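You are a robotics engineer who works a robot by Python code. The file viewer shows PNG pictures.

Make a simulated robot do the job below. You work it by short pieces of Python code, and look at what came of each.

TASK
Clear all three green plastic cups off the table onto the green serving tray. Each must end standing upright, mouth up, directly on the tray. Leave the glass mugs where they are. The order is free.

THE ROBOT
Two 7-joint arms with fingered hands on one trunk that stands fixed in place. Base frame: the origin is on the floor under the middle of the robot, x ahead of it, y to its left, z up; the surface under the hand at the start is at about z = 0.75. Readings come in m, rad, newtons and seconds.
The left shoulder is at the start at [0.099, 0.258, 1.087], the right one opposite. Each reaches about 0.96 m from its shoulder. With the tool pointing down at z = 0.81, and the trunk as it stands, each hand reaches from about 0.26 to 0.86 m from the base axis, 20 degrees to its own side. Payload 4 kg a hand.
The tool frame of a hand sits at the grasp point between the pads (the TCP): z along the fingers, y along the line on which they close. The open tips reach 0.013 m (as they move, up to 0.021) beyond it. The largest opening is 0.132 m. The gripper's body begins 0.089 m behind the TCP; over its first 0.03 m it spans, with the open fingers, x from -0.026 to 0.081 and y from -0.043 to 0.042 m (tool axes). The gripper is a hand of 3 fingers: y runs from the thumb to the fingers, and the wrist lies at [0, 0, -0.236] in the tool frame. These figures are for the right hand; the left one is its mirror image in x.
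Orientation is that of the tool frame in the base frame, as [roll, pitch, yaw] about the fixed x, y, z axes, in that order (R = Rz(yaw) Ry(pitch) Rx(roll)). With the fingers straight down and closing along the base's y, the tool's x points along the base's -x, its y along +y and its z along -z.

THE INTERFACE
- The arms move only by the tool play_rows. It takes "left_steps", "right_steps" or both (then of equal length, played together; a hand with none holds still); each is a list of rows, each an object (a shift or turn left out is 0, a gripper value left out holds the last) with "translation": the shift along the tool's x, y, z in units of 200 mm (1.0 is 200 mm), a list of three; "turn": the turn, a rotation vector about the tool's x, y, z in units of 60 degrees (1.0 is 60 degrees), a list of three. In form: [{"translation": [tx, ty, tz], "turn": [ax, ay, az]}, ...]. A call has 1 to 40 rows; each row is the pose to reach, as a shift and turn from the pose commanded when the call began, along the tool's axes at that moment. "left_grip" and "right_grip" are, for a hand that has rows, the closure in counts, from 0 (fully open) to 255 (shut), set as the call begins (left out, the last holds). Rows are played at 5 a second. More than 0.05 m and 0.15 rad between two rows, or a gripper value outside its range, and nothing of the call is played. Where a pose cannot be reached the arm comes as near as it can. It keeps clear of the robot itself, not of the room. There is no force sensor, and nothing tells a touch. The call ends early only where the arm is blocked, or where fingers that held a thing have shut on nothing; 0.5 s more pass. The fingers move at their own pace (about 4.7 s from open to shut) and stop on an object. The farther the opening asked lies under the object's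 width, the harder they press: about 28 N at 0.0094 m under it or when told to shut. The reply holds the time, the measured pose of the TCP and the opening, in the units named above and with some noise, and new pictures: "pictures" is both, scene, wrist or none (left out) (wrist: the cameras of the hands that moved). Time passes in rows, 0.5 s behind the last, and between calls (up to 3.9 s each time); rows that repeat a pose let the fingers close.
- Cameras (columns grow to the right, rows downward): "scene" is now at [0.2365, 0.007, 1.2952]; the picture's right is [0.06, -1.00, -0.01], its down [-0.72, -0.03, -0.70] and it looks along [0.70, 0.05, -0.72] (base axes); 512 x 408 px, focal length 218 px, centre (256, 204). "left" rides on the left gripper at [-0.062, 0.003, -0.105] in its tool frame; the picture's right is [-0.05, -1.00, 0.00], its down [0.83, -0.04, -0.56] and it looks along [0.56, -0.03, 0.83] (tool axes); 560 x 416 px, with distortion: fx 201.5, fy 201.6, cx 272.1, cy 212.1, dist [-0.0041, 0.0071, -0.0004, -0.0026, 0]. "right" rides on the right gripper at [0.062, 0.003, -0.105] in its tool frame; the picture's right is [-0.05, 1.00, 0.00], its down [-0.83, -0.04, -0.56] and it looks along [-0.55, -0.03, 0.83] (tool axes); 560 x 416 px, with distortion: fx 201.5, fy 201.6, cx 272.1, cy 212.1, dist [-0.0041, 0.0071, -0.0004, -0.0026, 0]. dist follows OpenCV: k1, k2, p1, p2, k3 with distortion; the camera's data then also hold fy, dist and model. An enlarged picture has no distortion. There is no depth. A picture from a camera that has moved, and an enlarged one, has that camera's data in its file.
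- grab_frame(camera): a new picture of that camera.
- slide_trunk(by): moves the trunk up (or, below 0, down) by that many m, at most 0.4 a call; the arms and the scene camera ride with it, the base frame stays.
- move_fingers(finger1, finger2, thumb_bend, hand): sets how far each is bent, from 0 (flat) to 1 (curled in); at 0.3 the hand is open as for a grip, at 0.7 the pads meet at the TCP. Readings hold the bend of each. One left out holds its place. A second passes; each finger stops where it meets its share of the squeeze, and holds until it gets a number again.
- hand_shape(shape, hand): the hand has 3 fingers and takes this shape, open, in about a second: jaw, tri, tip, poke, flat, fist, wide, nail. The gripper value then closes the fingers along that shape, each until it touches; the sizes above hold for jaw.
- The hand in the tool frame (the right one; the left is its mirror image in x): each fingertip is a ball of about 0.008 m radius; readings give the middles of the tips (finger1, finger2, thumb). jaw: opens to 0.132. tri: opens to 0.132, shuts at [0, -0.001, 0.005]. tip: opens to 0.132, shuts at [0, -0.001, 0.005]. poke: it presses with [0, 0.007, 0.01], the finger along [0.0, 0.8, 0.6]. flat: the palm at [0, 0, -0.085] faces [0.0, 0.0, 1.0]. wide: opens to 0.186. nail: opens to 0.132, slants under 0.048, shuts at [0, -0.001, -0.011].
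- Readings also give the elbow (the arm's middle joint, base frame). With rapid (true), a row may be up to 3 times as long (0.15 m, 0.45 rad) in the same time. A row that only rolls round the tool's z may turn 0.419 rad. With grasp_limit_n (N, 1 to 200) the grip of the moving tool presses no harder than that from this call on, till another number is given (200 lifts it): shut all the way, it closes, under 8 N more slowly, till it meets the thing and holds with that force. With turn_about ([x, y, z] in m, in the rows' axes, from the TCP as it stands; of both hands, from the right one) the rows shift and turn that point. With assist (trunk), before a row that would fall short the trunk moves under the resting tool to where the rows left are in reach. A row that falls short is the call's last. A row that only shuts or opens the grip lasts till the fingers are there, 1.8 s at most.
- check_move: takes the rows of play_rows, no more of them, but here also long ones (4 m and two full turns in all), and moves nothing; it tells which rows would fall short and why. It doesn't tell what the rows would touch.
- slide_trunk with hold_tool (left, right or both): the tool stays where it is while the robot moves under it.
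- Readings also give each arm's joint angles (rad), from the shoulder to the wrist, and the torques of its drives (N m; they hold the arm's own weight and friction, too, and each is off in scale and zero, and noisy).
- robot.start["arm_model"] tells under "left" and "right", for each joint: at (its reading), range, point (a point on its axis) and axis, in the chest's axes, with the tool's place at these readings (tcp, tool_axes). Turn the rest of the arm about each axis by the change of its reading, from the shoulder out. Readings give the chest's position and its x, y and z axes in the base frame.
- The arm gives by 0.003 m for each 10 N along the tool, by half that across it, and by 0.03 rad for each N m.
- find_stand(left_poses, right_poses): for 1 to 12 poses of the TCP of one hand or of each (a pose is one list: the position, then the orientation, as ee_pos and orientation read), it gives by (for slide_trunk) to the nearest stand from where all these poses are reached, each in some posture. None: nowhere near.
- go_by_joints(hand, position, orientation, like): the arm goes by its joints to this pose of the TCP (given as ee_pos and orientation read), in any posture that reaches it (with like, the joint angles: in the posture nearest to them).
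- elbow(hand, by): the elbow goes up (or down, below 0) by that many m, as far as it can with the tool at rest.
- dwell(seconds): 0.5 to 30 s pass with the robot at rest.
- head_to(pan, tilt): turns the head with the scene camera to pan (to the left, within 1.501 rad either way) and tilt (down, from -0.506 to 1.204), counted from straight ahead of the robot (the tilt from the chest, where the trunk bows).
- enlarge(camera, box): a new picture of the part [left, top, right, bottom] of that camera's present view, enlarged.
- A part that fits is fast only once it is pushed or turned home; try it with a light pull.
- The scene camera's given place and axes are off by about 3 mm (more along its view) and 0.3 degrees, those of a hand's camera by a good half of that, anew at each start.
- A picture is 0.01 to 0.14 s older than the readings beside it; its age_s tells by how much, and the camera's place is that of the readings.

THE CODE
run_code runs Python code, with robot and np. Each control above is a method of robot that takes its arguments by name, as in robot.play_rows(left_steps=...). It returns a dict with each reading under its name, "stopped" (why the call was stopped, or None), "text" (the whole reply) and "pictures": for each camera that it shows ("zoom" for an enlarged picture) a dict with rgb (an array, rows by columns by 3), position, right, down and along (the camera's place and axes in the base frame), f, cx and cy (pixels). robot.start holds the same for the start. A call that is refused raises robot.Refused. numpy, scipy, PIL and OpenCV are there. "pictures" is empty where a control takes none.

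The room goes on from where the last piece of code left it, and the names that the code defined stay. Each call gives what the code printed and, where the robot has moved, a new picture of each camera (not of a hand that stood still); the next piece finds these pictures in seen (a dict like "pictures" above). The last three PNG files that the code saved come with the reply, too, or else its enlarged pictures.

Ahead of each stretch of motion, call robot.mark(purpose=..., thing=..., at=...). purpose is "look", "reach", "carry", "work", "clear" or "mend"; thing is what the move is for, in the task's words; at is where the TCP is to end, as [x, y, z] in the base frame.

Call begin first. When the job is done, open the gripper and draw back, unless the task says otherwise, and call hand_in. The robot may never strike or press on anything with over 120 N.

Request:
begin()

```text
The code runs in /workdir/runs/start0.
time: 0.0
left_ee_pos: [0.3741, 0.4235, 1.0675]
left_orientation: [-3.14, 0.001, 3.141]
left_gripper_width: 0.132
left_shape: jaw
left_bend: [0.3, 0.3, 0.3]
left_fingertips: [[-0.0119, 0.0739, 0.0045], [0.012, 0.0738, 0.005], [0.0, -0.0757, 0.0046]]
left_joint angles: [0.864, 2.236, -0.328, 2.054, -0.927, 1.611, -1.381]
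left_joint torques: [3.74, 7.21, 7.56, -7.42, 0.73, 0.03, 0.0]
left_elbow: [0.0101, 0.5321, 1.2685]
right_ee_pos: [0.6603, -0.0963, 1.013]
right_orientation: [-3.141, -0.002, -3.139]
right_gripper_width: 0.1319
right_shape: jaw
right_bend: [0.3, 0.3, 0.3]
right_fingertips: [[0.0121, 0.0743, 0.0052], [-0.0122, 0.0735, 0.0052], [0.0, -0.075, 0.0037]]
right_joint angles: [1.824, 0.387, -1.119, 1.532, 1.527, -2.012, -0.442]
right_joint torques: [27.02, -0.12, 14.3, 0.46, -0.91, -0.03, -0.08]
right_elbow: [0.4231, -0.3617, 1.0943]
trunk travel left (down, up): [-0.134, 0.327]
chest position: [0.0648, 0.0019, 1.0962]
chest axes: [[0.9618, -0.0006, -0.2737], [0.0002, 1.0, -0.0013], [0.2737, 0.0012, 0.9618]]
head pan, tilt: [0.059, 0.522]
at 0 s; pictures: scene, right, left
```

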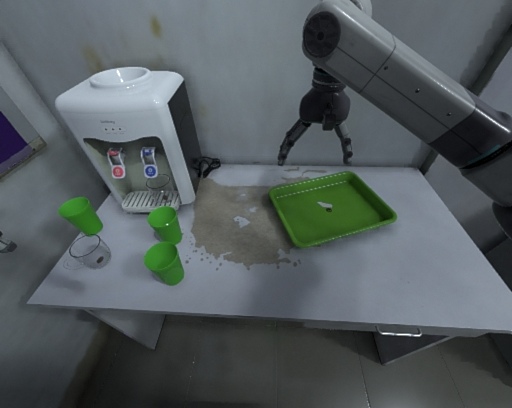

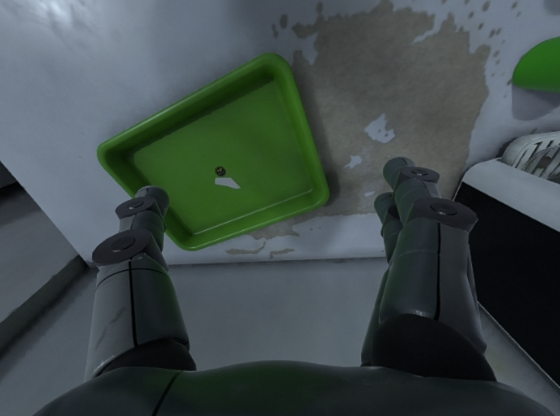

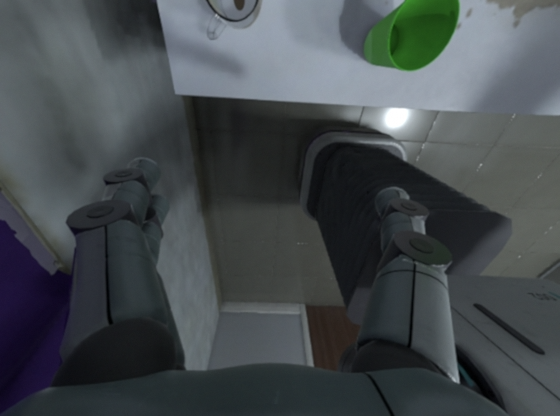

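```python
import numpy as np, cv2
from PIL import Image
S=robot.start
print(S.keys())
for k,v in S['pictures'].items():
    print(k,{a:(b if a!='rgb' else b.shape) for a,b in v.items()})
print(S['arm_model'])
z1=robot.enlarge(camera='scene',box=[40,170,210,305])['pictures']['zoom']
z2=robot.enlarge(camera='scene',box=[250,145,420,280])['pictures']['zoom']
z3=robot.enlarge(camera='scene',box=[0,40,290,330])['pictures']['zoom']
for z in (z1,z2,z3): print({a:(b if a!='rgb' else b.shape) for a,b in z.items()})
```

```text
dict_keys(['stopped', 'text', 'time', 'left_ee_pos', 'left_orientation', 'left_gripper_width', 'left_shape', 'left_bend', 'left_fingertips', 'left_joint angles', 'left_joint torques', 'left_elbow', 'right_ee_pos', 'right_orientation', 'right_gripper_width', 'right_shape', 'right_bend', 'right_fingertips', 'right_joint angles', 'right_joint torques', 'right_elbow', 'trunk travel left (down, up)', 'chest position', 'chest axes', 'head pan, tilt', 'pictures', 'arm_model'])
scene {'position': array([0.2365, 0.007 , 1.2952]), 'right': array([ 0.0566, -0.9983, -0.0148]), 'down': array([-0.7164, -0.0303, -0.697 ]), 'along': array([ 0.6954,  0.0501, -0.7169]), 'f': 217.5, 'cx': 256.0, 'cy': 204.0, 'age_s': 0.045, 'rgb': (408, 512, 3)}
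right {'position': array([ 0.5984, -0.0928,  1.1185]), 'right': array([ 5.160e-02,  9.986e-01, -4.000e-04]), 'down': array([ 0.8315, -0.0428,  0.554 ]), 'along': array([ 0.5532, -0.029 , -0.8326]), 'f': 201.5, 'cx': 272.1, 'cy': 212.1, 'fy': 201.6, 'dist': array([-0.0041,  0.0071, -0.0004, -0.0026,  0.    ]), 'model': 'radial', 'age_s': 0.041, 'rgb': (416, 560, 3)}
left {'position': array([0.4356, 0.4272, 1.1719]), 'right': array([ 0.0532, -0.9985,  0.001 ]), 'down': array([-0.8308, -0.0437,  0.5548]), 'along': array([-0.554 , -0.0304, -0.8319]), 'f': 201.5, 'cx': 272.1, 'cy': 212.1, 'fy': 201.6, 'dist': array([-0.0041,  0.0071, -0.0004, -0.0026,  0.    ]), 'model': 'radial', 'age_s': 0.045, 'rgb': (416, 560, 3)}
{'left': {'at': [0.86446, 2.23629, -0.32865, 2.05355, -0.92607, 1.61042, -1.38056], 'range': [[-1.15192, 2.96706], [-0.40143, 2.56563], [-2.56563, 2.56563], [0.03491, 2.51327], [-2.86234, 2.86234], [-2.00713, 2.00713], [-3.00197, 3.00197]], 'point': [[0.0349, 0.1832, 0.0002], [0.0349, 0.2567, 0.0003], [-0.0132, 0.3368, 0.041], [-0.1, 0.5299, 0.1537], [0.0097, 0.5323, 0.2099], [0.2339, 0.4205, 0.2848], [0.2491, 0.4206, 0.232]], 'axis': [[0.0004, -1.0, -0.0013], [0.6457, -0.0007, 0.7636], [0.4718, -0.7859, -0.3997], [0.36, 0.5855, -0.7264], [-0.9319, 0.1888, -0.3097], [0.181, 0.982, 0.0539], [-0.2772, -0.0016, 0.9608]], 'slides': [False, False, False, False, False, False, False], 'tcp': [0.2994, 0.4209, 0.0577], 'tool_axes': [[-0.9608, -0.0002, -0.2772], [-0.0006, 1.0, 0.0015], [0.2772, 0.0016, -0.9608]]}, 'right': {'at': [1.82317, 0.38781, -1.11823, 1.53205, 1.52786, -2.01324, -0.44122], 'range': [[-1.15192, 2.96706], [-0.40143, 2.56563], [-2.56563, 2.56563], [0.03491, 2.51327], [-2.86234, 2.86234], [-2.00713, 2.00713], [-3.00197, 3.00197]], 'point': [[0.0351, -0.1861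, -0.0003], [0.0351, -0.2596, -0.0004], [0.1263, -0.2982, 0.0235], [0.3461, -0.3618, 0.0954], [0.4041, -0.2774, 0.164], [0.5245, -0.0984, 0.3117], [0.5397, -0.0984, 0.2589]], 'axis': [[0.0004, -1.0, -0.0013], [0.254, 0.0013, -0.9672], [0.8955, -0.3781, 0.2346], [-0.3882, -0.406, 0.8273], [0.252, 0.8167, 0.5191], [0.869, -0.427, 0.25], [0.2769, 0.0011, -0.9609]], 'slides': [False, False, False, False, False, False, False], 'tcp': [0.5899, -0.0982, 0.0846], 'tool_axes': [[-0.9609, 0.0, -0.2769], [-0.0003, 1.0, 0.001], [0.2769, 0.0011, -0.9609]]}}
{'position': array([0.2365, 0.007 , 1.2952]), 'right': array([ 0.0566, -0.9983, -0.0148]), 'down': array([-0.7164, -0.0303, -0.697 ]), 'along': array([ 0.6954,  0.0501, -0.7169]), 'f': 655.0, 'cx': 650.5, 'cy': 103.1, 'age_s': 0.045, 'rgb': (408, 512, 3)}
{'position': array([0.2365, 0.007 , 1.2952]), 'right': array([ 0.0566, -0.9983, -0.0148]), 'down': array([-0.7164, -0.0303, -0.697 ]), 'along': array([ 0.6954,  0.0501, -0.7169]), 'f': 655.0, 'cx': 18.1, 'cy': 178.4, 'age_s': 0.045, 'rgb': (408, 512, 3)}
{'position': array([0.2365, 0.007 , 1.2952]), 'right': array([ 0.0566, -0.9983, -0.0148]), 'down': array([-0.7164, -0.0303, -0.697 ]), 'along': array([ 0.6954,  0.0501, -0.7169]), 'f': 306.0, 'cx': 360.2, 'cy': 230.7, 'age_s': 0.045, 'rgb': (408, 512, 3)}
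at 0 s; pictures: 002_zoom.png, 003_zoom.png, 004_zoom.png
```

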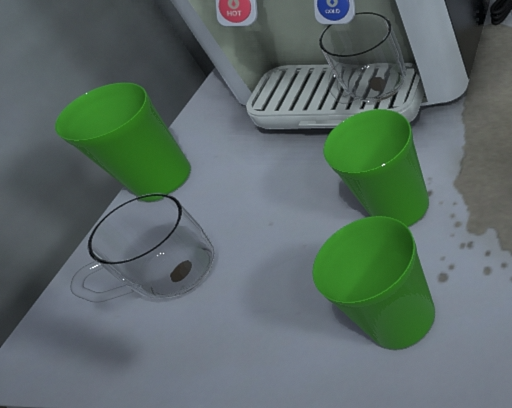

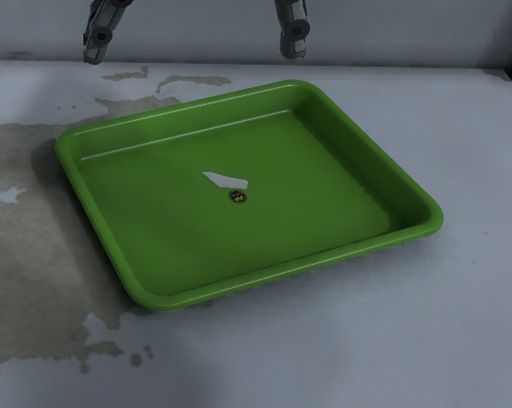

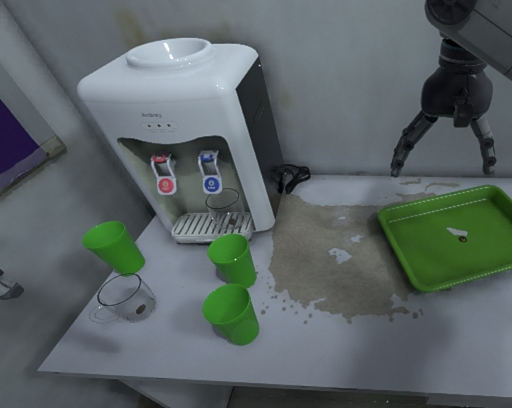

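```python
from scipy.spatial.transform import Rotation as Rot
from scipy.optimize import least_squares
def ray(p,u,v):
    fx=p['f']; fy=p.get('fy',fx)
    if 'dist' in p:
        K=np.array([[fx,0,p['cx']],[0,fy,p['cy']],[0,0,1.]])
        x,y=cv2.undistortPoints(np.array([[[u,v]]],float),K,np.array(p['dist']))[0,0]
    else:
        x=(u-p['cx'])/fx; y=(v-p['cy'])/fy
    d=p['right']*x+p['down']*y+p['along']
    return np.array(p['position']),d/np.linalg.norm(d)
def onz(p,u,v,z):
    o,d=ray(p,u,v); return o+d*(z-o[2])/d[2]
def proj(p,P):
    P=np.atleast_2d(P)-p['position']
    c=np.stack([P@p['right'],P@p['down'],P@p['along']],1)
    fx=p['f']; fy=p.get('fy',fx)
    if 'dist' in p:
        K=np.array([[fx,0,p['cx']],[0,fy,p['cy']],[0,0,1.]])
        return cv2.projectPoints(c,np.zeros(3),np.zeros(3),K,np.array(p['dist']))[0][:,0]
    return np.stack([c[:,0]/c[:,2]*fx+p['cx'],c[:,1]/c[:,2]*fy+p['cy']],1)
def tri(obs):
    A=np.zeros((3,3));b=np.zeros(3)
    rs=[ray(*o) for o in obs]
    for o,d in rs:
        M=np.eye(3)-np.outer(d,d);A+=M;b+=M@o
    X=np.linalg.solve(A,b)
    return X,[float(np.linalg.norm(np.cross(X-o,d))) for o,d in rs]
def zoom(cam,box): return robot.enlarge(camera=cam,box=box)['pictures']['zoom']
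zA=zoom('scene',[122,229,207,297])
zB=zoom('scene',[122,192,207,260])
zC=zoom('scene',[40,182,125,250])
zM=zoom('scene',[45,218,130,286])
zT=zoom('scene',[285,175,370,243])
zLA=zoom('left',[340,0,480,104])
zLM=zoom('left',[160,0,300,104])
zRT=zoom('right',[80,40,360,270])
zRB=zoom('right',[440,10,560,120])
def mont(ps,name,n=2):
    H=max(p['rgb'].shape[0] for p in ps);W=max(p['rgb'].shape[1] for p in ps)
    M=np.zeros((H*((len(ps)+n-1)//n),W*n,3),np.uint8)
    for i,p in enumerate(ps):
        r=p['rgb'];M[(i//n)*H:(i//n)*H+r.shape[0],(i%n)*W:(i%n)*W+r.shape[1]]=r
    Image.fromarray(M).save(name)
    print(name,H,W,[p['rgb'].shape for p in ps])
mont([zA,zB,zC,zM],'m1.png');mont([zLA,zLM,zRT,zRB],'m2.png');mont([zT],'m3.png',1)
```

```text
m1.png 408 512 [(408, 512, 3), (408, 512, 3), (408, 512, 3), (408, 512, 3)]
m2.png 414 560 [(414, 560, 3), (414, 560, 3), (414, 560, 3), (414, 560, 3)]
m3.png 408 512 [(408, 512, 3)]
at 0 s; pictures: m1.png, m2.png, m3.png
```

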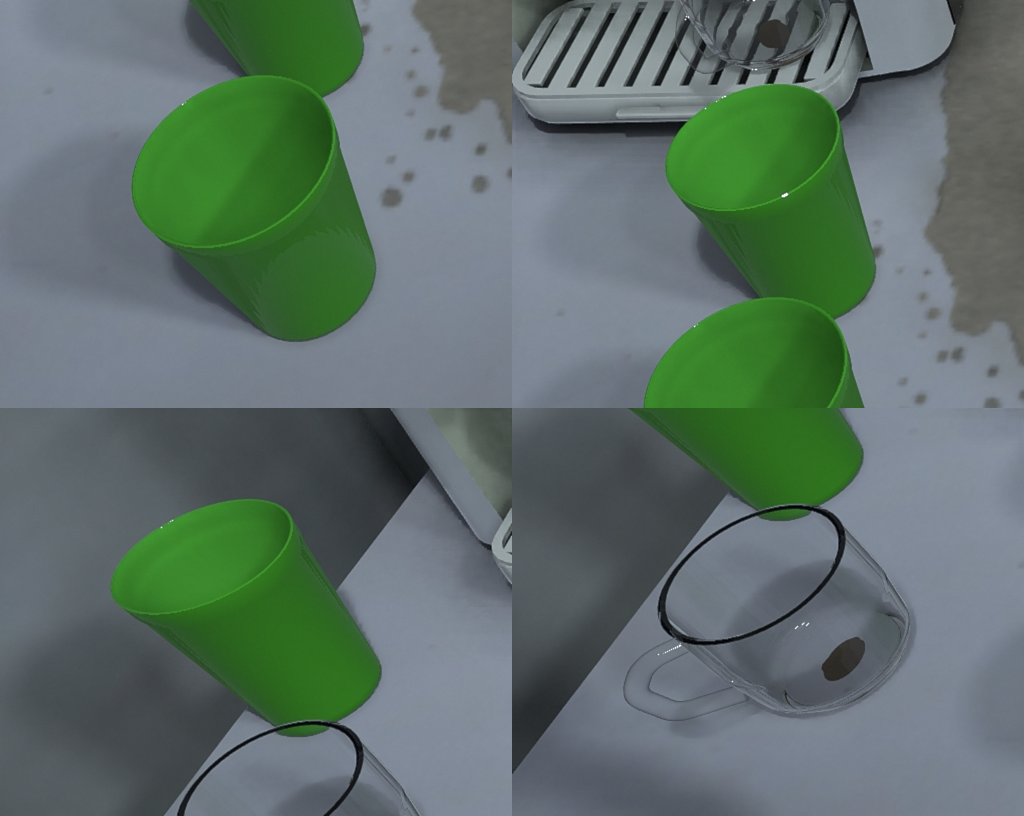

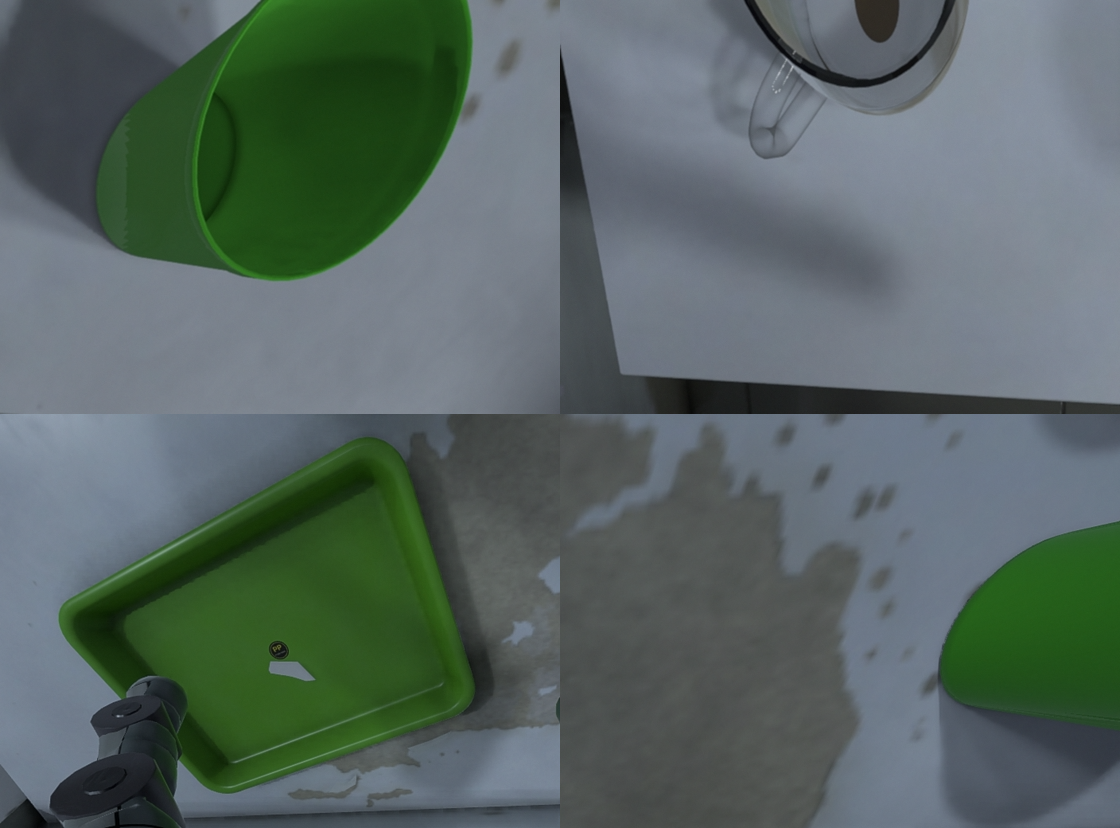

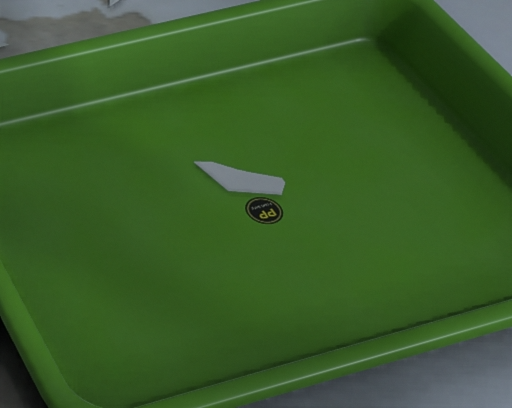

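```python
sc=S['pictures']['scene'];pl=S['pictures']['left'];pr=S['pictures']['right']
print('sticker',tri([(zT,264.5,210),(zRT,278.5,650-414)]))
print('patch tip',tri([(zT,195,162),(zRT,315,680-414)]))
print('table corner',tri([(sc,26.5,303),(zLM,621-560,374)]))
print('spot',tri([(zA,391,197),(zLA,470,106)]))
def circ(c,r,z,n=360):
    t=np.linspace(0,2*np.pi,n,endpoint=False)
    return np.stack([c[0]+r*np.cos(t),c[1]+r*np.sin(t),np.full(n,z)],1)
def gmask(p):
    r=p['rgb'].astype(int)
    return ((r[...,1]-r[...,2])>22)&((r[...,1]-r[...,0])>18)
def contour(p):
    m=gmask(p).astype(np.uint8)
    m=cv2.morphologyEx(m,cv2.MORPH_CLOSE,np.ones((3,3),np.uint8))
    cs,_=cv2.findContours(m,cv2.RETR_EXTERNAL,cv2.CHAIN_APPROX_NONE)
    c=max(cs,key=cv2.contourArea)[:,0].astype(float)
    H,W=m.shape
    return c[(c[:,0]>2)&(c[:,0]<W-3)&(c[:,1]>2)&(c[:,1]<H-3)]
def hull(p,c,z0,h,rb,rt):
    P=np.vstack([circ(c,rb,z0+0.001,90),circ(c,rt,z0+h,90)])
    return cv2.convexHull(proj(p,P).astype(np.float32))
cA=contour(zA); cA=cA[(cA[:,1]>100)|((cA[:,0]<235)&(cA[:,1]>76))][::4]
cB=contour(zB); cB=cB[(cB[:,1]<292)|((cB[:,0]>335)&(cB[:,1]<315))][::4]
cC=contour(zC); cC=cC[(cC[:,1]<308)][::4]
cLA=contour(zLA)[::4]; cRB=contour(zRB)[::6]
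def res(x):
    z0,h,rb,rt=x[6:]
    out=[]
    for p,c,pts in [(zA,x[0:2],cA),(zLA,x[0:2],cLA),(zB,x[2:4],cB),(zRB,x[2:4],cRB),(zC,x[4:6],cC)]:
        H=hull(p,c,z0,h,rb,rt)
        out+= [cv2.pointPolygonTest(H,(float(a),float(b)),True) for a,b in pts]
    return np.array(out)
x0=np.r_[onz(zA,310,285,.75)[:2],onz(zB,305,275,.75)[:2],onz(zC,320,280,.75)[:2],.75,.11,.03,.04]
r=least_squares(res,x0,loss='soft_l1',diff_step=1e-3,x_scale=0.01)
print(x0,'\n',r.x.round(4),np.abs(r.fun).mean())
fit=r.x
```

```text
sticker (array([ 0.74099395, -0.19954191,  0.75691411]), [0.000768520196213857, 0.0007685201962139219])
patch tip (array([ 0.77838715, -0.16635402,  0.75596574]), [0.0010829230353125961, 0.0010829230353126339])
table corner (array([0.40268096, 0.60120476, 0.74175113]), [0.002719105307886645, 0.002719105307886755])
spot (array([0.49697195, 0.19416466, 0.82517975]), [0.005068023249541228, 0.005068023249541237])
[0.48787563 0.2489183  0.61048185 0.29164001 0.63366233 0.55865103
 0.75       0.11       0.03       0.04      ] 
 [0.4906 0.25   0.6075 0.29   0.6343 0.5576 0.7493 0.1041 0.0277 0.0376] 2.045977447245773
at 0 s; pictures: none, as the robot has not moved
```

```python
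def fitz(z0):
    def res2(x):
        h,rb,rt=x[6:]
        out=[]
        for p,c,pts in [(zA,x[0:2],cA),(zB,x[2:4],cB),(zC,x[4:6],cC)]:
            H=hull(p,c,z0,h,rb,rt)
            out+= [cv2.pointPolygonTest(H,(float(a),float(b)),True) for a,b in pts]
        return np.array(out)
    r=least_squares(res2,np.r_[fit[:6],fit[7:]],loss='soft_l1',diff_step=1e-3,x_scale=0.01)
    print(z0,r.x.round(4),np.abs(r.fun).mean()); return r.x
for z0 in (.745,.755,.75): f2=fitz(z0)
def overlay(p,curves):
    im=p['rgb'].copy()
    for P in curves:
        q=proj(p,P); cv2.polylines(im,[(q*16).astype(np.int32)],True,(255,0,0),1,cv2.LINE_AA,4)
    return {'rgb':im}
h,rb,rt=f2[6:]
def cupc(c,z0=.75): return [circ(c,rb,z0),circ(c,rt,z0+h)]
mont([overlay(zA,cupc(f2[:2])),overlay(zB,cupc(f2[2:4])),overlay(zC,cupc(f2[4:6])),overlay(zLA,cupc(f2[:2])),overlay(zRB,cupc(f2[2:4]))],'m1.png')
# tray
for n,a,b in [('near left',(152,308),(385,440-414)),('far left',(58,138),(470,705-414)),('far right',(303,80),(215,792-414)),('near right',(443,222),(60,615-414))]:
    print(n,tri([(z2,*a),(zRT,*b)]))
for n,b in [('near left',(376,482-414)),('far left',(444,684-414)),('far right',(230,762-414)),('near right',(124,620-414))]:
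    print('floor',n,onz(zRT,*b,.755))
# mug
for z in (.81,.82,.83):
    P=np.array([onz(zM,u-512,v-408,z) for u,v in [(660,605),(680,560),(740,518),(805,505),(845,540),(820,590),(770,625),(705,642)]])
    A=np.c_[2*P[:,:2],np.ones(len(P))];s=np.linalg.lstsq(A,(P[:,:2]**2).sum(1),rcond=None)[0]
    print('mug rim',z,s[:2],np.sqrt(s[2]+s[0]**2+s[1]**2))
print('mug base',onz(zM,843-512,659-408,.755),'handle',onz(zM,625-512,690-408,.80))
print('drip tray',onz(z1,258,131,.75),onz(z1,410,125,.75),'body',onz(z1,467,98,.75),onz(z1,245,105,.75))
for u,v in [(26,303),(511,333),(418,167),(200,164)]: print('table',onz(sc,u,v,.75))
```

```text
0.745 [0.4916 0.2503 0.6108 0.2913 0.6359 0.5598 0.1067 0.0269 0.0377] 0.5407001647915881
0.755 [0.487  0.2459 0.604  0.2861 0.6286 0.5497 0.1047 0.0264 0.037 ] 0.5406996500594281
0.75 [0.4893 0.2481 0.6074 0.2887 0.6322 0.5548 0.1057 0.0267 0.0374] 0.5406978721782727
m1.png 414 560 [(408, 512, 3), (408, 512, 3), (408, 512, 3), (414, 560, 3), (414, 560, 3)]
near left (array([ 0.57276201, -0.08489401,  0.78626044]), [0.0031550919252550896, 0.003155091925255115])
far left (array([0.80279794, 0.00141668, 0.7822846 ]), [0.0015401614953241352, 0.0015401614953241818])
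far right (array([ 0.90152273, -0.29839668,  0.79845199]), [0.0005205250088333632, 0.0005205250088331221])
near right (array([ 0.68562446, -0.38550496,  0.78686727]), [0.0014342049837314504, 0.0014342049837314044])
floor near left [ 0.59866757 -0.08920976  0.755     ]
floor far left [ 0.79151193 -0.02135421  0.755     ]
floor far right [ 0.89121103 -0.29199987  0.755     ]
floor near right [ 0.70183076 -0.34944564  0.755     ]
mug rim 0.81 [0.53561039 0.48756437] 0.0362411247818344
mug rim 0.82 [0.52944571 0.47765991] 0.03549419310866684
mug rim 0.83 [0.52328103 0.46775546] 0.03474726143550207
mug base [0.52383867 0.46983358 0.755     ] handle [0.48119749 0.51607776 0.8       ]
drip tray [0.70280636 0.48517483 0.75      ] [0.71929392 0.31540395 0.75      ] body [0.7645844  0.26137004 0.75      ] [0.74215757 0.52015614 0.75      ]
table [0.40215312 0.59153197 0.75      ]
table [ 0.39652834 -0.53375672  0.75      ]
table [ 1.00544618 -0.60884125  0.75      ]
table [0.99391804 0.29847836 0.75      ]
at 0 s; pictures: m1.png
```

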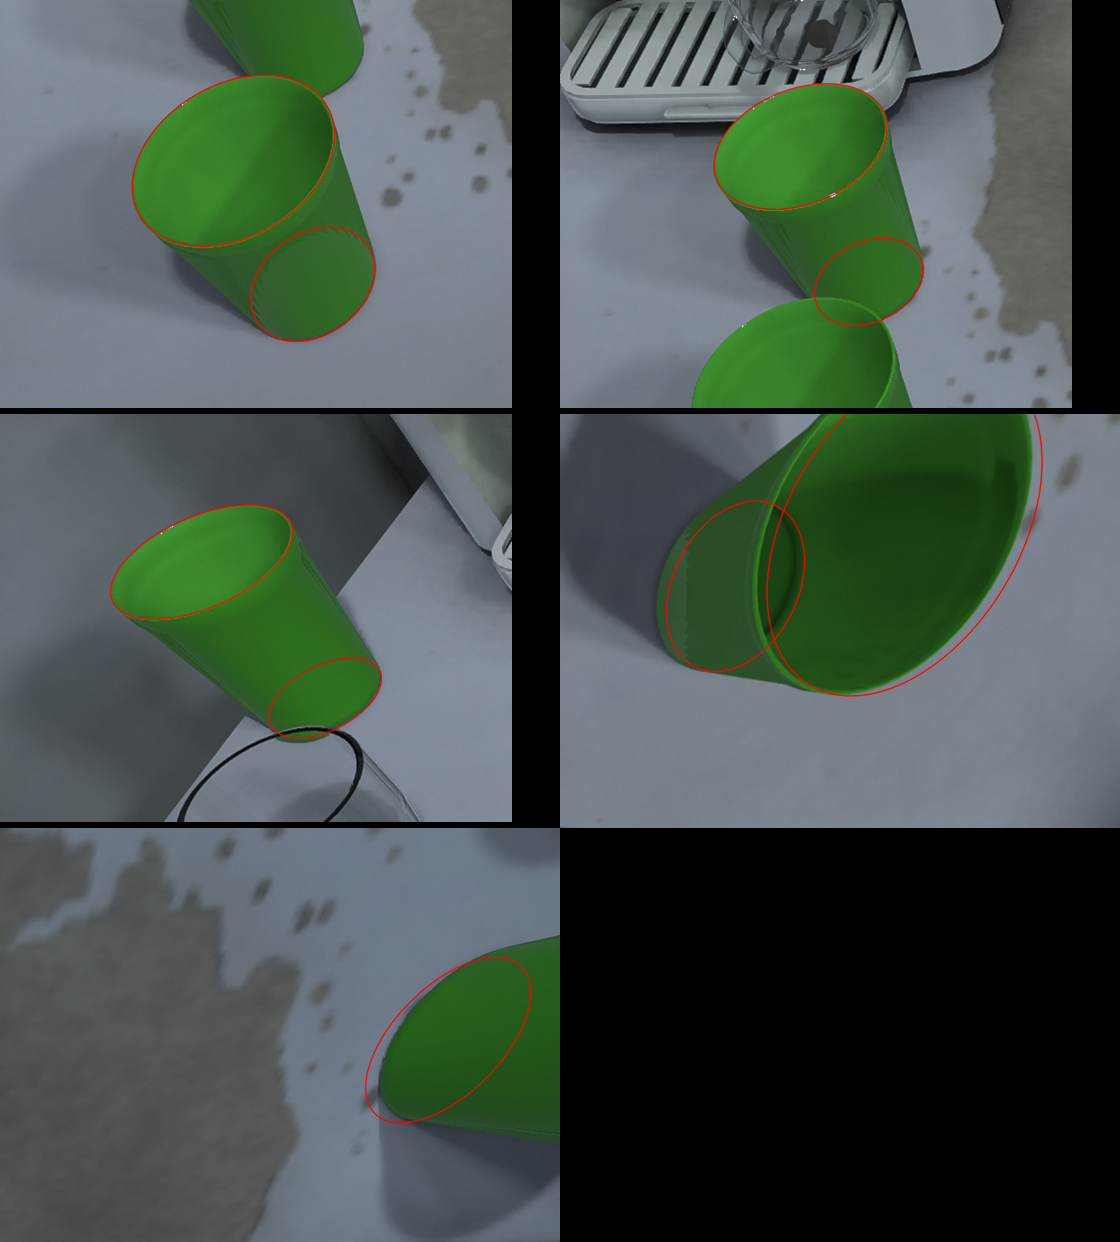

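```python
w1=zoom('scene',[300,0,512,170]);w2=zoom('scene',[300,238,512,408]);w3=zoom('scene',[0,238,212,408]);w4=zoom('scene',[30,50,242,220])
def br(p,g=0.6): return {'rgb':(255*(p['rgb']/255.)**g).astype(np.uint8)}
mont([br(w) for w in (w1,w2,w3,w4)],'m1.png')
mont([br(pl),br(pr)],'m2.png')
print('left wall foot',onz(pl,186,100,0),onz(pl,220,300,0),onz(sc,100,340,0),onz(sc,75,405,0))
print('right',onz(sc,492,340,0),onz(sc,511,375,0))
```

```text
m1.png 408 512 [(408, 512, 3), (408, 512, 3), (408, 512, 3), (408, 512, 3)]
m2.png 416 560 [(416, 560, 3), (416, 560, 3)]
left wall foot [0.31647022 0.85713186 0.        ] [-1.41047678  0.84003877  0.        ] [0.47107448 0.85432826 0.        ] [0.22329165 0.82603166 0.        ]
right [ 0.57876456 -1.15884994  0.        ] [ 0.43702683 -1.14870883  0.        ]
at 0 s; pictures: m1.png, m2.png
```

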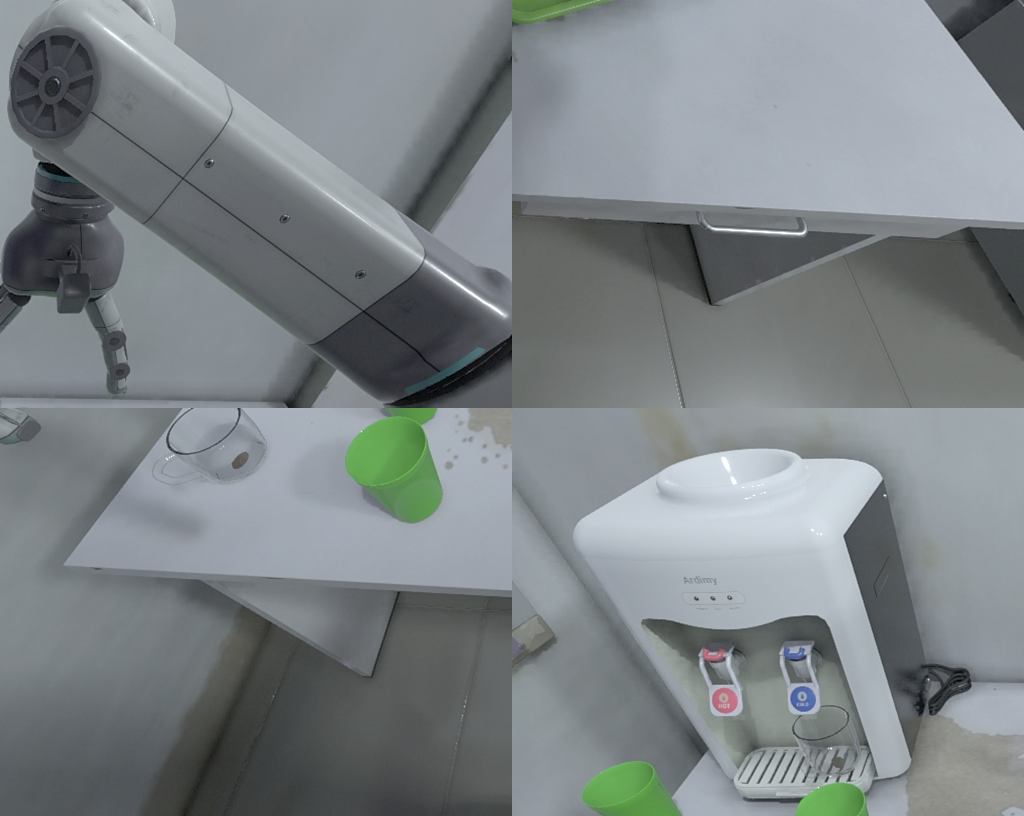

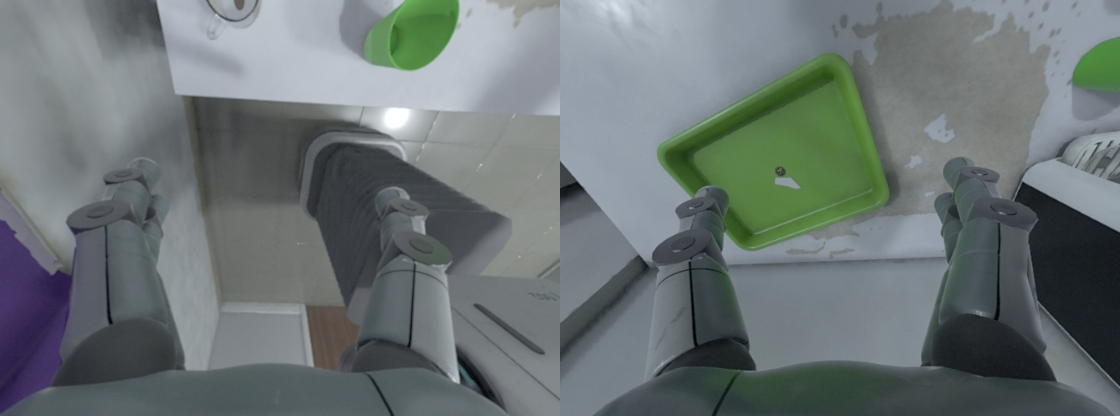

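```python
from scipy.spatial.transform import Slerp
R0=Rot.from_matrix(np.diag([-1.,1,-1]))
def Ro(yaw,tilt): return Rot.from_euler('z',yaw,degrees=True)*Rot.from_euler('y',-tilt,degrees=True)*R0
cmd={h:(np.array(S[h+'_ee_pos']),Rot.from_euler('xyz',S[h+'_orientation'])) for h in ('left','right')}
def rows(h,poses):
    p0,r0=cmd[h]
    return [{'translation':(r0.inv().apply(np.array(p)-p0)/0.2).tolist(),'turn':((r0.inv()*r).as_rotvec()/np.radians(60)).tolist()} for p,r in poses]
A=np.array([.490,.253]);B=np.array([.607,.293]);C=np.array([.632,.560])
TC=np.array([.743,-.192]);tu=np.array([.35,-.937]);tv=np.array([.937,.35])
ZG=.822
P1=TC+.065*tu-.025*tv;P2=TC-.07*tu+.042*tv;P3=TC-.055*tu-.048*tv
print(P1,P2,P3)
for T in (45,55):
  for nm,c,y0,P,y1 in [('A',A,-20,P1,-42),('B',B,-10,P2,-33),('C',C,15,P3,-25)]:
    ps=[(np.r_[c,ZG]-Ro(y0,T).apply([0,0,.11]),Ro(y0,T)),(np.r_[c,ZG],Ro(y0,T)),(np.r_[c,ZG+.1],Ro(y0,T)),(np.r_[P,ZG+.09],Ro(y1,T)),(np.r_[P,ZG],Ro(y1,T))]
    print(T,nm,robot.check_move(left_steps=rows('left',ps))['text'])
print(robot.check_move(right_steps=rows('right',[([.40,-.42,1.03],Ro(0,0))]))['text'])
print(robot.check_move(right_steps=rows('right',[([.42,-.42,1.0],Ro(0,10))])))
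```

```text
[ 0.742325 -0.261655] [ 0.757854 -0.11171 ] [ 0.678774 -0.157265]
45 A left hand would fall short: row 1, 2, 4, 5 (row 1: joint 4 at its end (1 is at the shoulder); short by 0.073 m and 0.279 rad; the last pose is in reach with the trunk moved by -0.05 m; with assist the robot looks for a place from which the rows are in reach)
left fingertips at the last pose, as now bent (base frame): [[0.8, -0.215, 0.826], [0.787, -0.203, 0.81], [0.693, -0.319, 0.819]]
45 B left hand would fall short: row 4, 5 (row 4: the arm would meet the other arm; short by 0.043 m and 0.035 rad; the last pose is in reach with the trunk moved by 0.05 m; with assist the robot looks for a place from which the rows are in reach)
left fingertips at the last pose, as now bent (base frame): [[0.807, -0.056, 0.827], [0.793, -0.047, 0.81], [0.718, -0.176, 0.819]]
45 C every row is in reach
left fingertips at the last pose, as now bent (base frame): [[0.72, -0.095, 0.827], [0.704, -0.088, 0.81], [0.648, -0.227, 0.819]]
55 A left hand would fall short: row 1, 2, 3, 4, 5 (row 1: joint 4 at its end (1 is at the shoulder); short by 0.103 m and 0.454 rad; another posture of the arm reaches the last pose; with assist the robot looks for a place from which the rows are in reach)
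left fingertips at the last pose, as now bent (base frame): [[0.799, -0.214, 0.828], [0.789, -0.205, 0.809], [0.693, -0.32, 0.819]]
55 B left hand would fall short: row 4, 5 (row 4: the arm would meet the other arm; short by 0.021 m and 0.017 rad; another posture of the arm reaches the last pose; with assist the robot looks for a place from which the rows are in reach)
left fingertips at the last pose, as now bent (base frame): [[0.806, -0.056, 0.829], [0.794, -0.048, 0.809], [0.718, -0.177, 0.819]]
55 C every row is in reach
left fingertips at the last pose, as now bent (base frame): [[0.719, -0.095, 0.829], [0.706, -0.089, 0.809], [0.649, -0.227, 0.819]]
every row is in reach
right fingertips at the last pose, as now bent (base frame): [[0.386, -0.346, 1.026], [0.41, -0.346, 1.026], [0.398, -0.495, 1.027]]
{'stopped': None, 'text': 'every row is in reach\nright fingertips at the last pose, as now bent (base frame): [[0.407, -0.346, 0.994], [0.431, -0.346, 0.998], [0.419, -0.495, 0.997]]', 'every row is in reach': '', 'right fingertips at the last pose, as now bent (base frame)': [[0.407, -0.346, 0.994], [0.431, -0.346, 0.998], [0.419, -0.495, 0.997]], 'pictures': {}}
at 0 s; pictures: scene
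```

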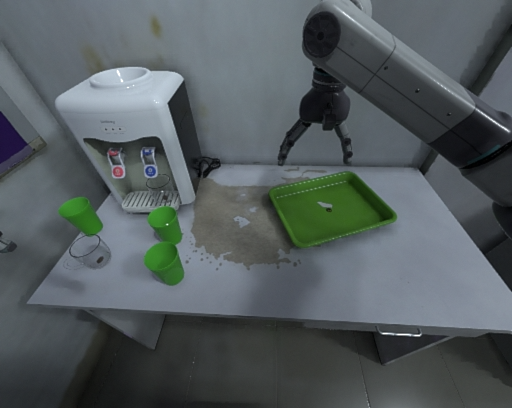

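```python
AM=S['arm_model']
def fk(h,q,rd=None):
    m=AM[h];rd=rd or S
    Rm=np.eye(3);t=np.zeros(3);pts=[]
    for i in range(7):
        p=np.array(m['point'][i]);a=np.array(m['axis'][i]);a=a/np.linalg.norm(a)
        pts.append(Rm@p+t)
        Ri=Rot.from_rotvec(a*(q[i]-m['at'][i])).as_matrix()
        t=t+Rm@(p-Ri@p);Rm=Rm@Ri
    pts.append(Rm@np.array(m['tcp'])+t)
    Cx=np.array(rd['chest axes']).T
    return np.array(pts)@Cx.T+np.array(rd['chest position'])
for q4 in (.035,.3,.6,2.2,2.4,2.513):
    q=list(S['left_joint angles']);q[3]=q4;P=fk('left',q);print(q4,np.linalg.norm(P[5]-P[1]))
from scipy.interpolate import BSpline
def path(h,ctrl,rend,n,rwin=(0,1),start=None,ease=(True,True)):
    """smooth B-spline through control polygon, eased in time; rotation done within rwin share of the way"""
    p0,r0=start or cmd[h]
    c=np.array([p0]+[np.array(x,float) for x in ctrl]);k=min(2,len(c)-1)
    kn=np.r_[np.zeros(k),np.linspace(0,1,len(c)-k+1),np.ones(k)]
    D=BSpline(kn,c,k)(np.linspace(0,1,1000))
    s=np.r_[0,np.cumsum(np.linalg.norm(np.diff(D,axis=0),axis=1))];s/=s[-1]
    t=np.arange(1,n+1)/n
    e=(1-np.cos(np.pi*t))/2
    sl=Slerp([0,1],Rot.concatenate([r0,rend]))
    out=[]
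    for x in e:
        w=np.clip((x-rwin[0])/(rwin[1]-rwin[0]),0,1)
        out.append((np.array([np.interp(x,s,D[:,j]) for j in range(3)]),sl(w)))
    return out
def stats(h,ps,start=None):
    a=[start or cmd[h]]+ps
    return round(max(np.linalg.norm(x[0]-y[0]) for x,y in zip(a,a[1:])),3),round(max((x[1].inv()*y[1]).magnitude() for x,y in zip(a,a[1:])),3)
def hd(yaw): return np.array([np.cos(np.radians(yaw)),np.sin(np.radians(yaw)),0])
UP=np.array([0,0,1.])
RP=(np.array([.40,-.42,1.03]),Ro(0,0))
for T in (35,40,45):
  for nm,c,y0,P,y1 in [('A',A,-50,P1,-40),('B',B,-20,P2,-32),('C',C,15,P3,-22)]:
    G=np.r_[c,ZG]
    ps=[(G-.05*hd(y0)+.075*UP,Ro(y0,T)),(G,Ro(y0,T)),(G+.07*UP,Ro(y0,T)),(np.r_[P,ZG+.08],Ro(y1,T)),(np.r_[P,ZG+.003],Ro(y1,T))]
    sh=np.array([.099,.258,1.087])
    print(T,nm,[round(np.linalg.norm(p-r.apply([0,0,.236])-sh),3) for p,r in ps],robot.check_move(left_steps=rows('left',ps),right_steps=rows('right',[RP]*5))['text'].split('\n')[0])
```

```text
0.035 0.7151906403249285
0.3 0.7090535329176701
0.6 0.6871966376107393
2.2 0.3391258454385598
2.4 0.27547482059609113
2.513 0.23851019573260765
35 A [np.float64(0.304), np.float64(0.328), np.float64(0.32), np.float64(0.692), np.float64(0.695)] every row is in reach
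35 B [np.float64(0.348), np.float64(0.396), np.float64(0.389), np.float64(0.62), np.float64(0.624)] every row is in reach
35 C [np.float64(0.436), np.float64(0.488), np.float64(0.483), np.float64(0.583), np.float64(0.586)] every row is in reach
40 A [np.float64(0.301), np.float64(0.325), np.float64(0.314), np.float64(0.675), np.float64(0.68)] every row is in reach
40 B [np.float64(0.335), np.float64(0.385), np.float64(0.376), np.float64(0.604), np.float64(0.609)] every row is in reach
40 C [np.float64(0.421), np.float64(0.475), np.float64(0.468), np.float64(0.567), np.float64(0.573)] every row is in reach
45 A [np.float64(0.3), np.float64(0.324), np.float64(0.31), np.float64(0.66), np.float64(0.667)] every row is in reach
45 B [np.float64(0.324), np.float64(0.376), np.float64(0.364), np.float64(0.589), np.float64(0.596)] every row is in reach
45 C [np.float64(0.407), np.float64(0.464), np.float64(0.454), np.float64(0.553), np.float64(0.56)] every row is in reach
at 0 s; pictures: scene
```

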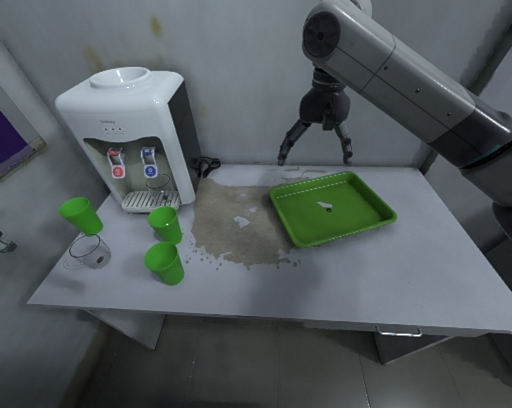

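```python
last=S
def show(r,hs=('left',)):
    print('t',r['time'],'stopped',r['stopped'])
    for h in hs:
        e=(cmd[h][1].inv()*Rot.from_euler('xyz',r[h+'_orientation'])).as_rotvec()
        print(h,'pos',r[h+'_ee_pos'],'cmd',cmd[h][0].round(4),'rot err',e.round(3),'w',r[h+'_gripper_width'],'bend',r[h+'_bend'])
        print('  tips',r[h+'_fingertips'],'\n  q',r[h+'_joint angles'],'tau',r[h+'_joint torques'],'elbow',r[h+'_elbow'])
def play(L=None,Rr=None,**kw):
    global last
    a={}
    if L: a['left_steps']=rows('left',L);print('L',len(L),stats('left',L))
    if Rr: a['right_steps']=rows('right',Rr);print('R',len(Rr),stats('right',Rr))
    t=robot.check_move(**a)['text']
    assert t.startswith('every row'),t
    r=robot.play_rows(**a,**kw);last=r
    if L: cmd['left']=L[-1]
    if Rr: cmd['right']=Rr[-1]
    show(r,[h for h,x in (('left',L),('right',Rr)) if x])
    if r['stopped']: print(r['text'])
    return r
T=40
GA=np.r_[A,ZG]
L=path('left',[GA-.05*hd(-40)+.075*UP],Ro(-40,T),15)
Rr=path('right',[RP[0]],RP[1],15)
robot.mark(purpose='reach',thing='nearest green plastic cup',at=GA.tolist())
r=play(L,Rr,left_grip=50)
```

```text
L 15 (np.float64(0.024), 0.102)
R 15 (np.float64(0.043), 0.0)
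t 4.2 stopped None
left pos [0.4516, 0.2837, 0.8968] cmd [0.4517 0.2851 0.897 ] rot err [ 0.001  0.006 -0.   ] w 0.1057 bend [0.38, 0.38, 0.38]
  tips [[-0.012, 0.0602, 0.0047], [0.0119, 0.0616, 0.0052], [-0.0003, -0.0618, 0.004]] 
  q [1.143, 1.969, -1.054, 2.403, -1.276, 0.618, -1.915] tau [3.74, 5.07, 7.62, -0.9, 0.71, -0.44, 0.02] elbow [0.0272, 0.5798, 1.1676]
right pos [0.3975, -0.4191, 1.0303] cmd [ 0.4  -0.42  1.03] rot err [ 0.001  0.002 -0.003] w 0.1319 bend [0.3, 0.3, 0.3]
  tips [[0.0121, 0.0743, 0.0052], [-0.0122, 0.0735, 0.0052], [0.0, -0.075, 0.0037]] 
  q [2.147, 1.642, -1.251, 2.368, 2.028, -2.009, -0.747] tau [7.1, -2.82, 11.59, -3.17, -0.87, 0.17, -0.13] elbow [0.1024, -0.6001, 1.0985]
at 4 s; pictures: scene, right, left
```

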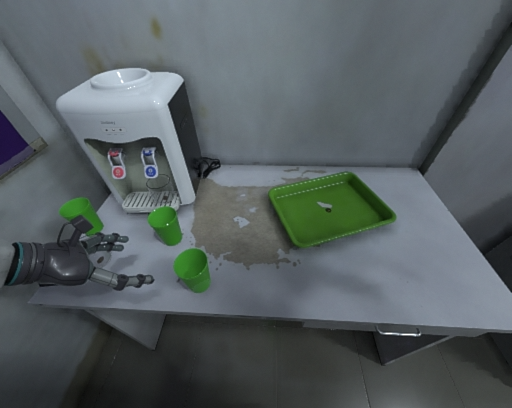

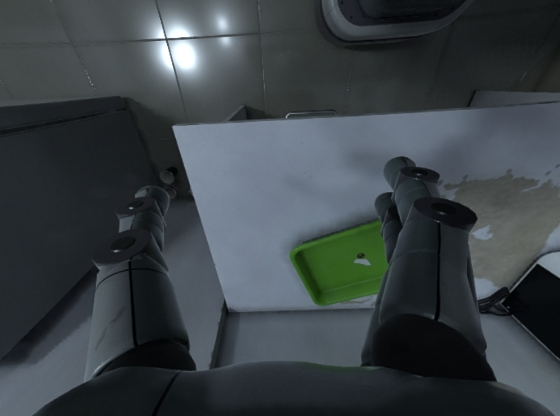

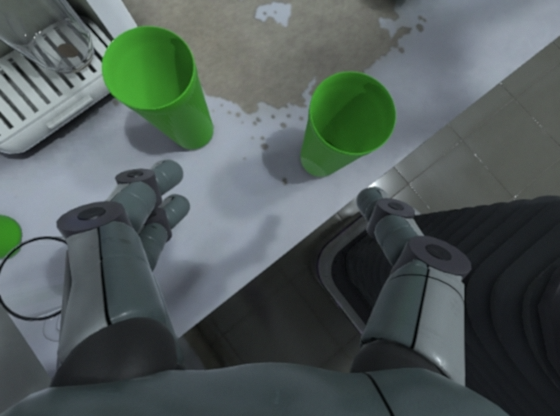

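```python
CH,RB,RT=0.106,0.027,0.0375
def fitcup(obs,c0,z0=.75,free_z=False):
    def rs(x):
        out=[]
        for p,pts in obs:
            H=hull(p,x[:2],x[2] if free_z else z0,CH,RB,RT)
            out+=[cv2.pointPolygonTest(H,(float(a),float(b)),True) for a,b in pts]
        return np.array(out)
    x0=np.r_[c0,z0] if free_z else np.array(c0,float)
    r=least_squares(lambda x:rs(x-1),x0+1,loss='soft_l1',diff_step=2e-4,x_scale=0.01)
    return (r.x-1).round(4),round(float(np.abs(r.fun).mean()),2)
a1=zoom('scene',[150,238,235,306]);a2=zoom('left',[270,62,430,182]);b2=zoom('left',[65,18,255,160]);b1=zoom('scene',[122,192,207,260])
c1=zoom('scene',[40,182,125,250])
for nm,p,c0 in [('A scene',a1,[.47,.18]),('A wrist',a2,[.47,.18]),('B scene',b1,B),('B wrist',b2,B)]:
    o=[(p,contour(p)[::4])]
    print(nm,fitcup(o,c0),fitcup(o,c0,free_z=True))
print(a1['position'],a1['along'])
mont([a1,a2,b2,overlay(c1,cupc(f2[4:6]))],'m1.png')
```

```text
A scene (array([0.4736, 0.1737]), 0.63) (array([0.4741, 0.1741, 0.7489]), 0.58)
A wrist (array([0.4728, 0.1764]), 1.51) (array([0.4724, 0.1779, 0.7518]), 0.75)
B scene (array([0.6074, 0.2887]), 0.75) (array([0.6096, 0.2904, 0.7472]), 0.53)
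B wrist (array([0.6086, 0.2929]), 1.24) (array([0.6068, 0.293 , 0.7516]), 0.7)
[0.2339 0.0052 1.2964] [ 0.6972  0.0512 -0.7151]
m1.png 414 560 [(408, 512, 3), (414, 560, 3), (414, 560, 3), (408, 512, 3)]
at 4 s; pictures: m1.png
```

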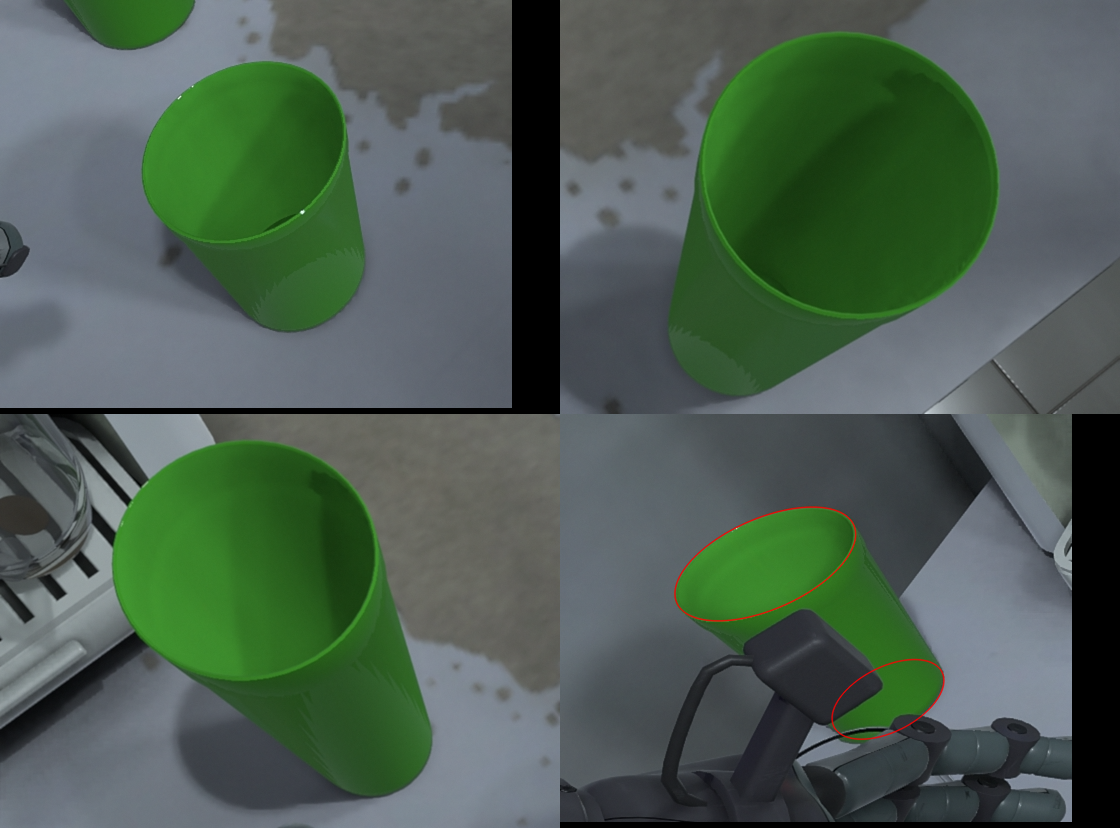

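```python
ZT=.7515;ZG=.823
A=np.array([.4725,.178]);GA=np.r_[A,ZG]
def handpts(w):
    y=w/2+.008;P=[]
    for z,yy in [(.005,y),(-.015,y),(-.035,y),(-.06,(y+.035)/2),(-.085,.035)]:
        P+=[[-.012,yy,z],[.012,yy,z],[0,-yy,z]]
    P+=[[.02,0,-.095],[.02,.02,-.095],[.02,-.02,-.095],[.035,0,-.13],[.035,0,-.2]]
    return np.array(P)
def clr(ps,c,w,z0=ZT,h=CH,r0=RB,r1=RT):
    zz=np.linspace(0,h,30);out=[]
    for p,r in ps:
        P=p+r.apply(handpts(w));d=np.linalg.norm(P[:,:2]-c[:2],axis=1)
        out.append(np.sqrt(np.maximum(d[:,None]-(r0+(r1-r0)*zz/h),0)**2+(P[:,2:3]-z0-zz)**2).min()-.009)
    return np.array(out).round(3)
YA=-52
L=path('left',[GA-.05*hd(YA)+.072*UP,GA-.025*hd(YA)+.03*UP,GA],Ro(YA,T),10,rwin=(0,.55))
print(clr(L,A,.105),clr(L,B,.105))
assert clr(L,A,.105).min()>.008
robot.mark(purpose='reach',thing='nearest green plastic cup',at=GA.tolist())
r=play(L)
```

```text
[0.047 0.043 0.039 0.035 0.03  0.019 0.015 0.015 0.015 0.015] [0.076 0.074 0.073 0.073 0.075 0.071 0.07  0.07  0.07  0.07 ]
L 10 (np.float64(0.023), 0.059)
t 6.6 stopped None
left pos [0.4702, 0.1769, 0.8232] cmd [0.4725 0.178  0.823 ] rot err [-0.002  0.002 -0.002] w 0.1057 bend [0.38, 0.38, 0.38]
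  tips [[-0.012, 0.0602, 0.0047], [0.0119, 0.0616, 0.0052], [-0.0003, -0.0618, 0.004]] 
  q [1.002, 1.47, -0.969, 2.32, -1.731, 0.756, -1.665] tau [8.67, 5.34, 8.19, 2.94, 0.69, -0.39, 0.02] elbow [0.1513, 0.592, 1.0556]
at 7 s; pictures: scene, left
```

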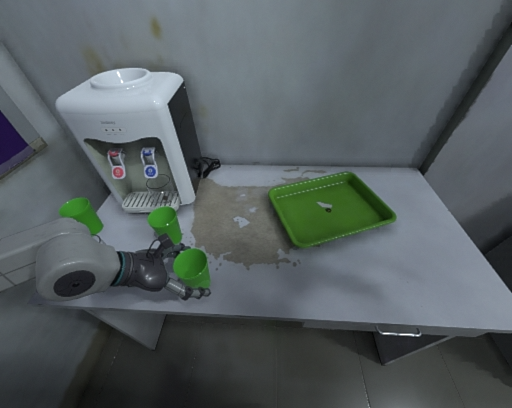

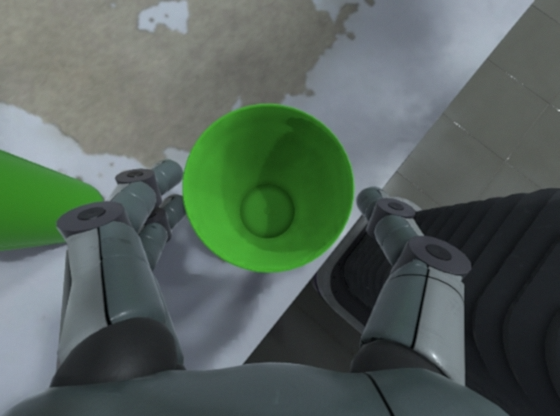

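```python
def rimfit(rd,box=(160,80,380,300)):
    """rim circle (centre, normal) from wrist camera silhouette"""
    z=zoom('left',list(box));pts=contour(z)[::3]
    D=np.array([ray(z,*q)[1] for q in pts]);o=z['position']
    def rs(x):
        P=o+D*((x[2]-o[2])/D[:,2:3]);return (np.linalg.norm(P[:,:2]-x[:2],axis=1)-RT)*1000
    r=least_squares(rs,np.array(rd['left_ee_pos'])+[0,0,.034],loss='cauchy',f_scale=.3)
    print('rim centre',r.x.round(4),'minus tcp',(r.x-rd['left_ee_pos']).round(4),'med res mm',np.median(np.abs(r.fun)).round(2))
    return r.x,z
rimfit(last)
r=play([cmd['left']],left_grip=255,grasp_limit_n=10)
x,zz=rimfit(last)
zoom('scene',[140,228,240,308]);
```

```text
rim centre [0.4729 0.1764 0.8573] minus tcp [ 0.0027 -0.0005  0.0341] med res mm 0.06
L 1 (np.float64(0.0), 0.0)
t 9.2 stopped None
left pos [0.4703, 0.1773, 0.8233] cmd [0.4725 0.178  0.823 ] rot err [-0.004  0.002 -0.002] w 0.0614 bend [0.53, 0.53, 0.5]
  tips [[-0.0125, 0.0376, 0.0051], [0.0119, 0.0361, 0.005], [-0.0001, -0.0423, 0.004]] 
  q [1.002, 1.47, -0.969, 2.32, -1.731, 0.756, -1.665] tau [8.77, 5.17, 8.29, 3.2, 0.75, -0.49, 0.01] elbow [0.1513, 0.592, 1.0556]
rim centre [0.4696 0.1747 0.8566] minus tcp [-0.0007 -0.0026  0.0333] med res mm 0.23
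at 9 s; pictures: scene, left, 048_zoom.png, 051_zoom.png, 052_zoom.png
```

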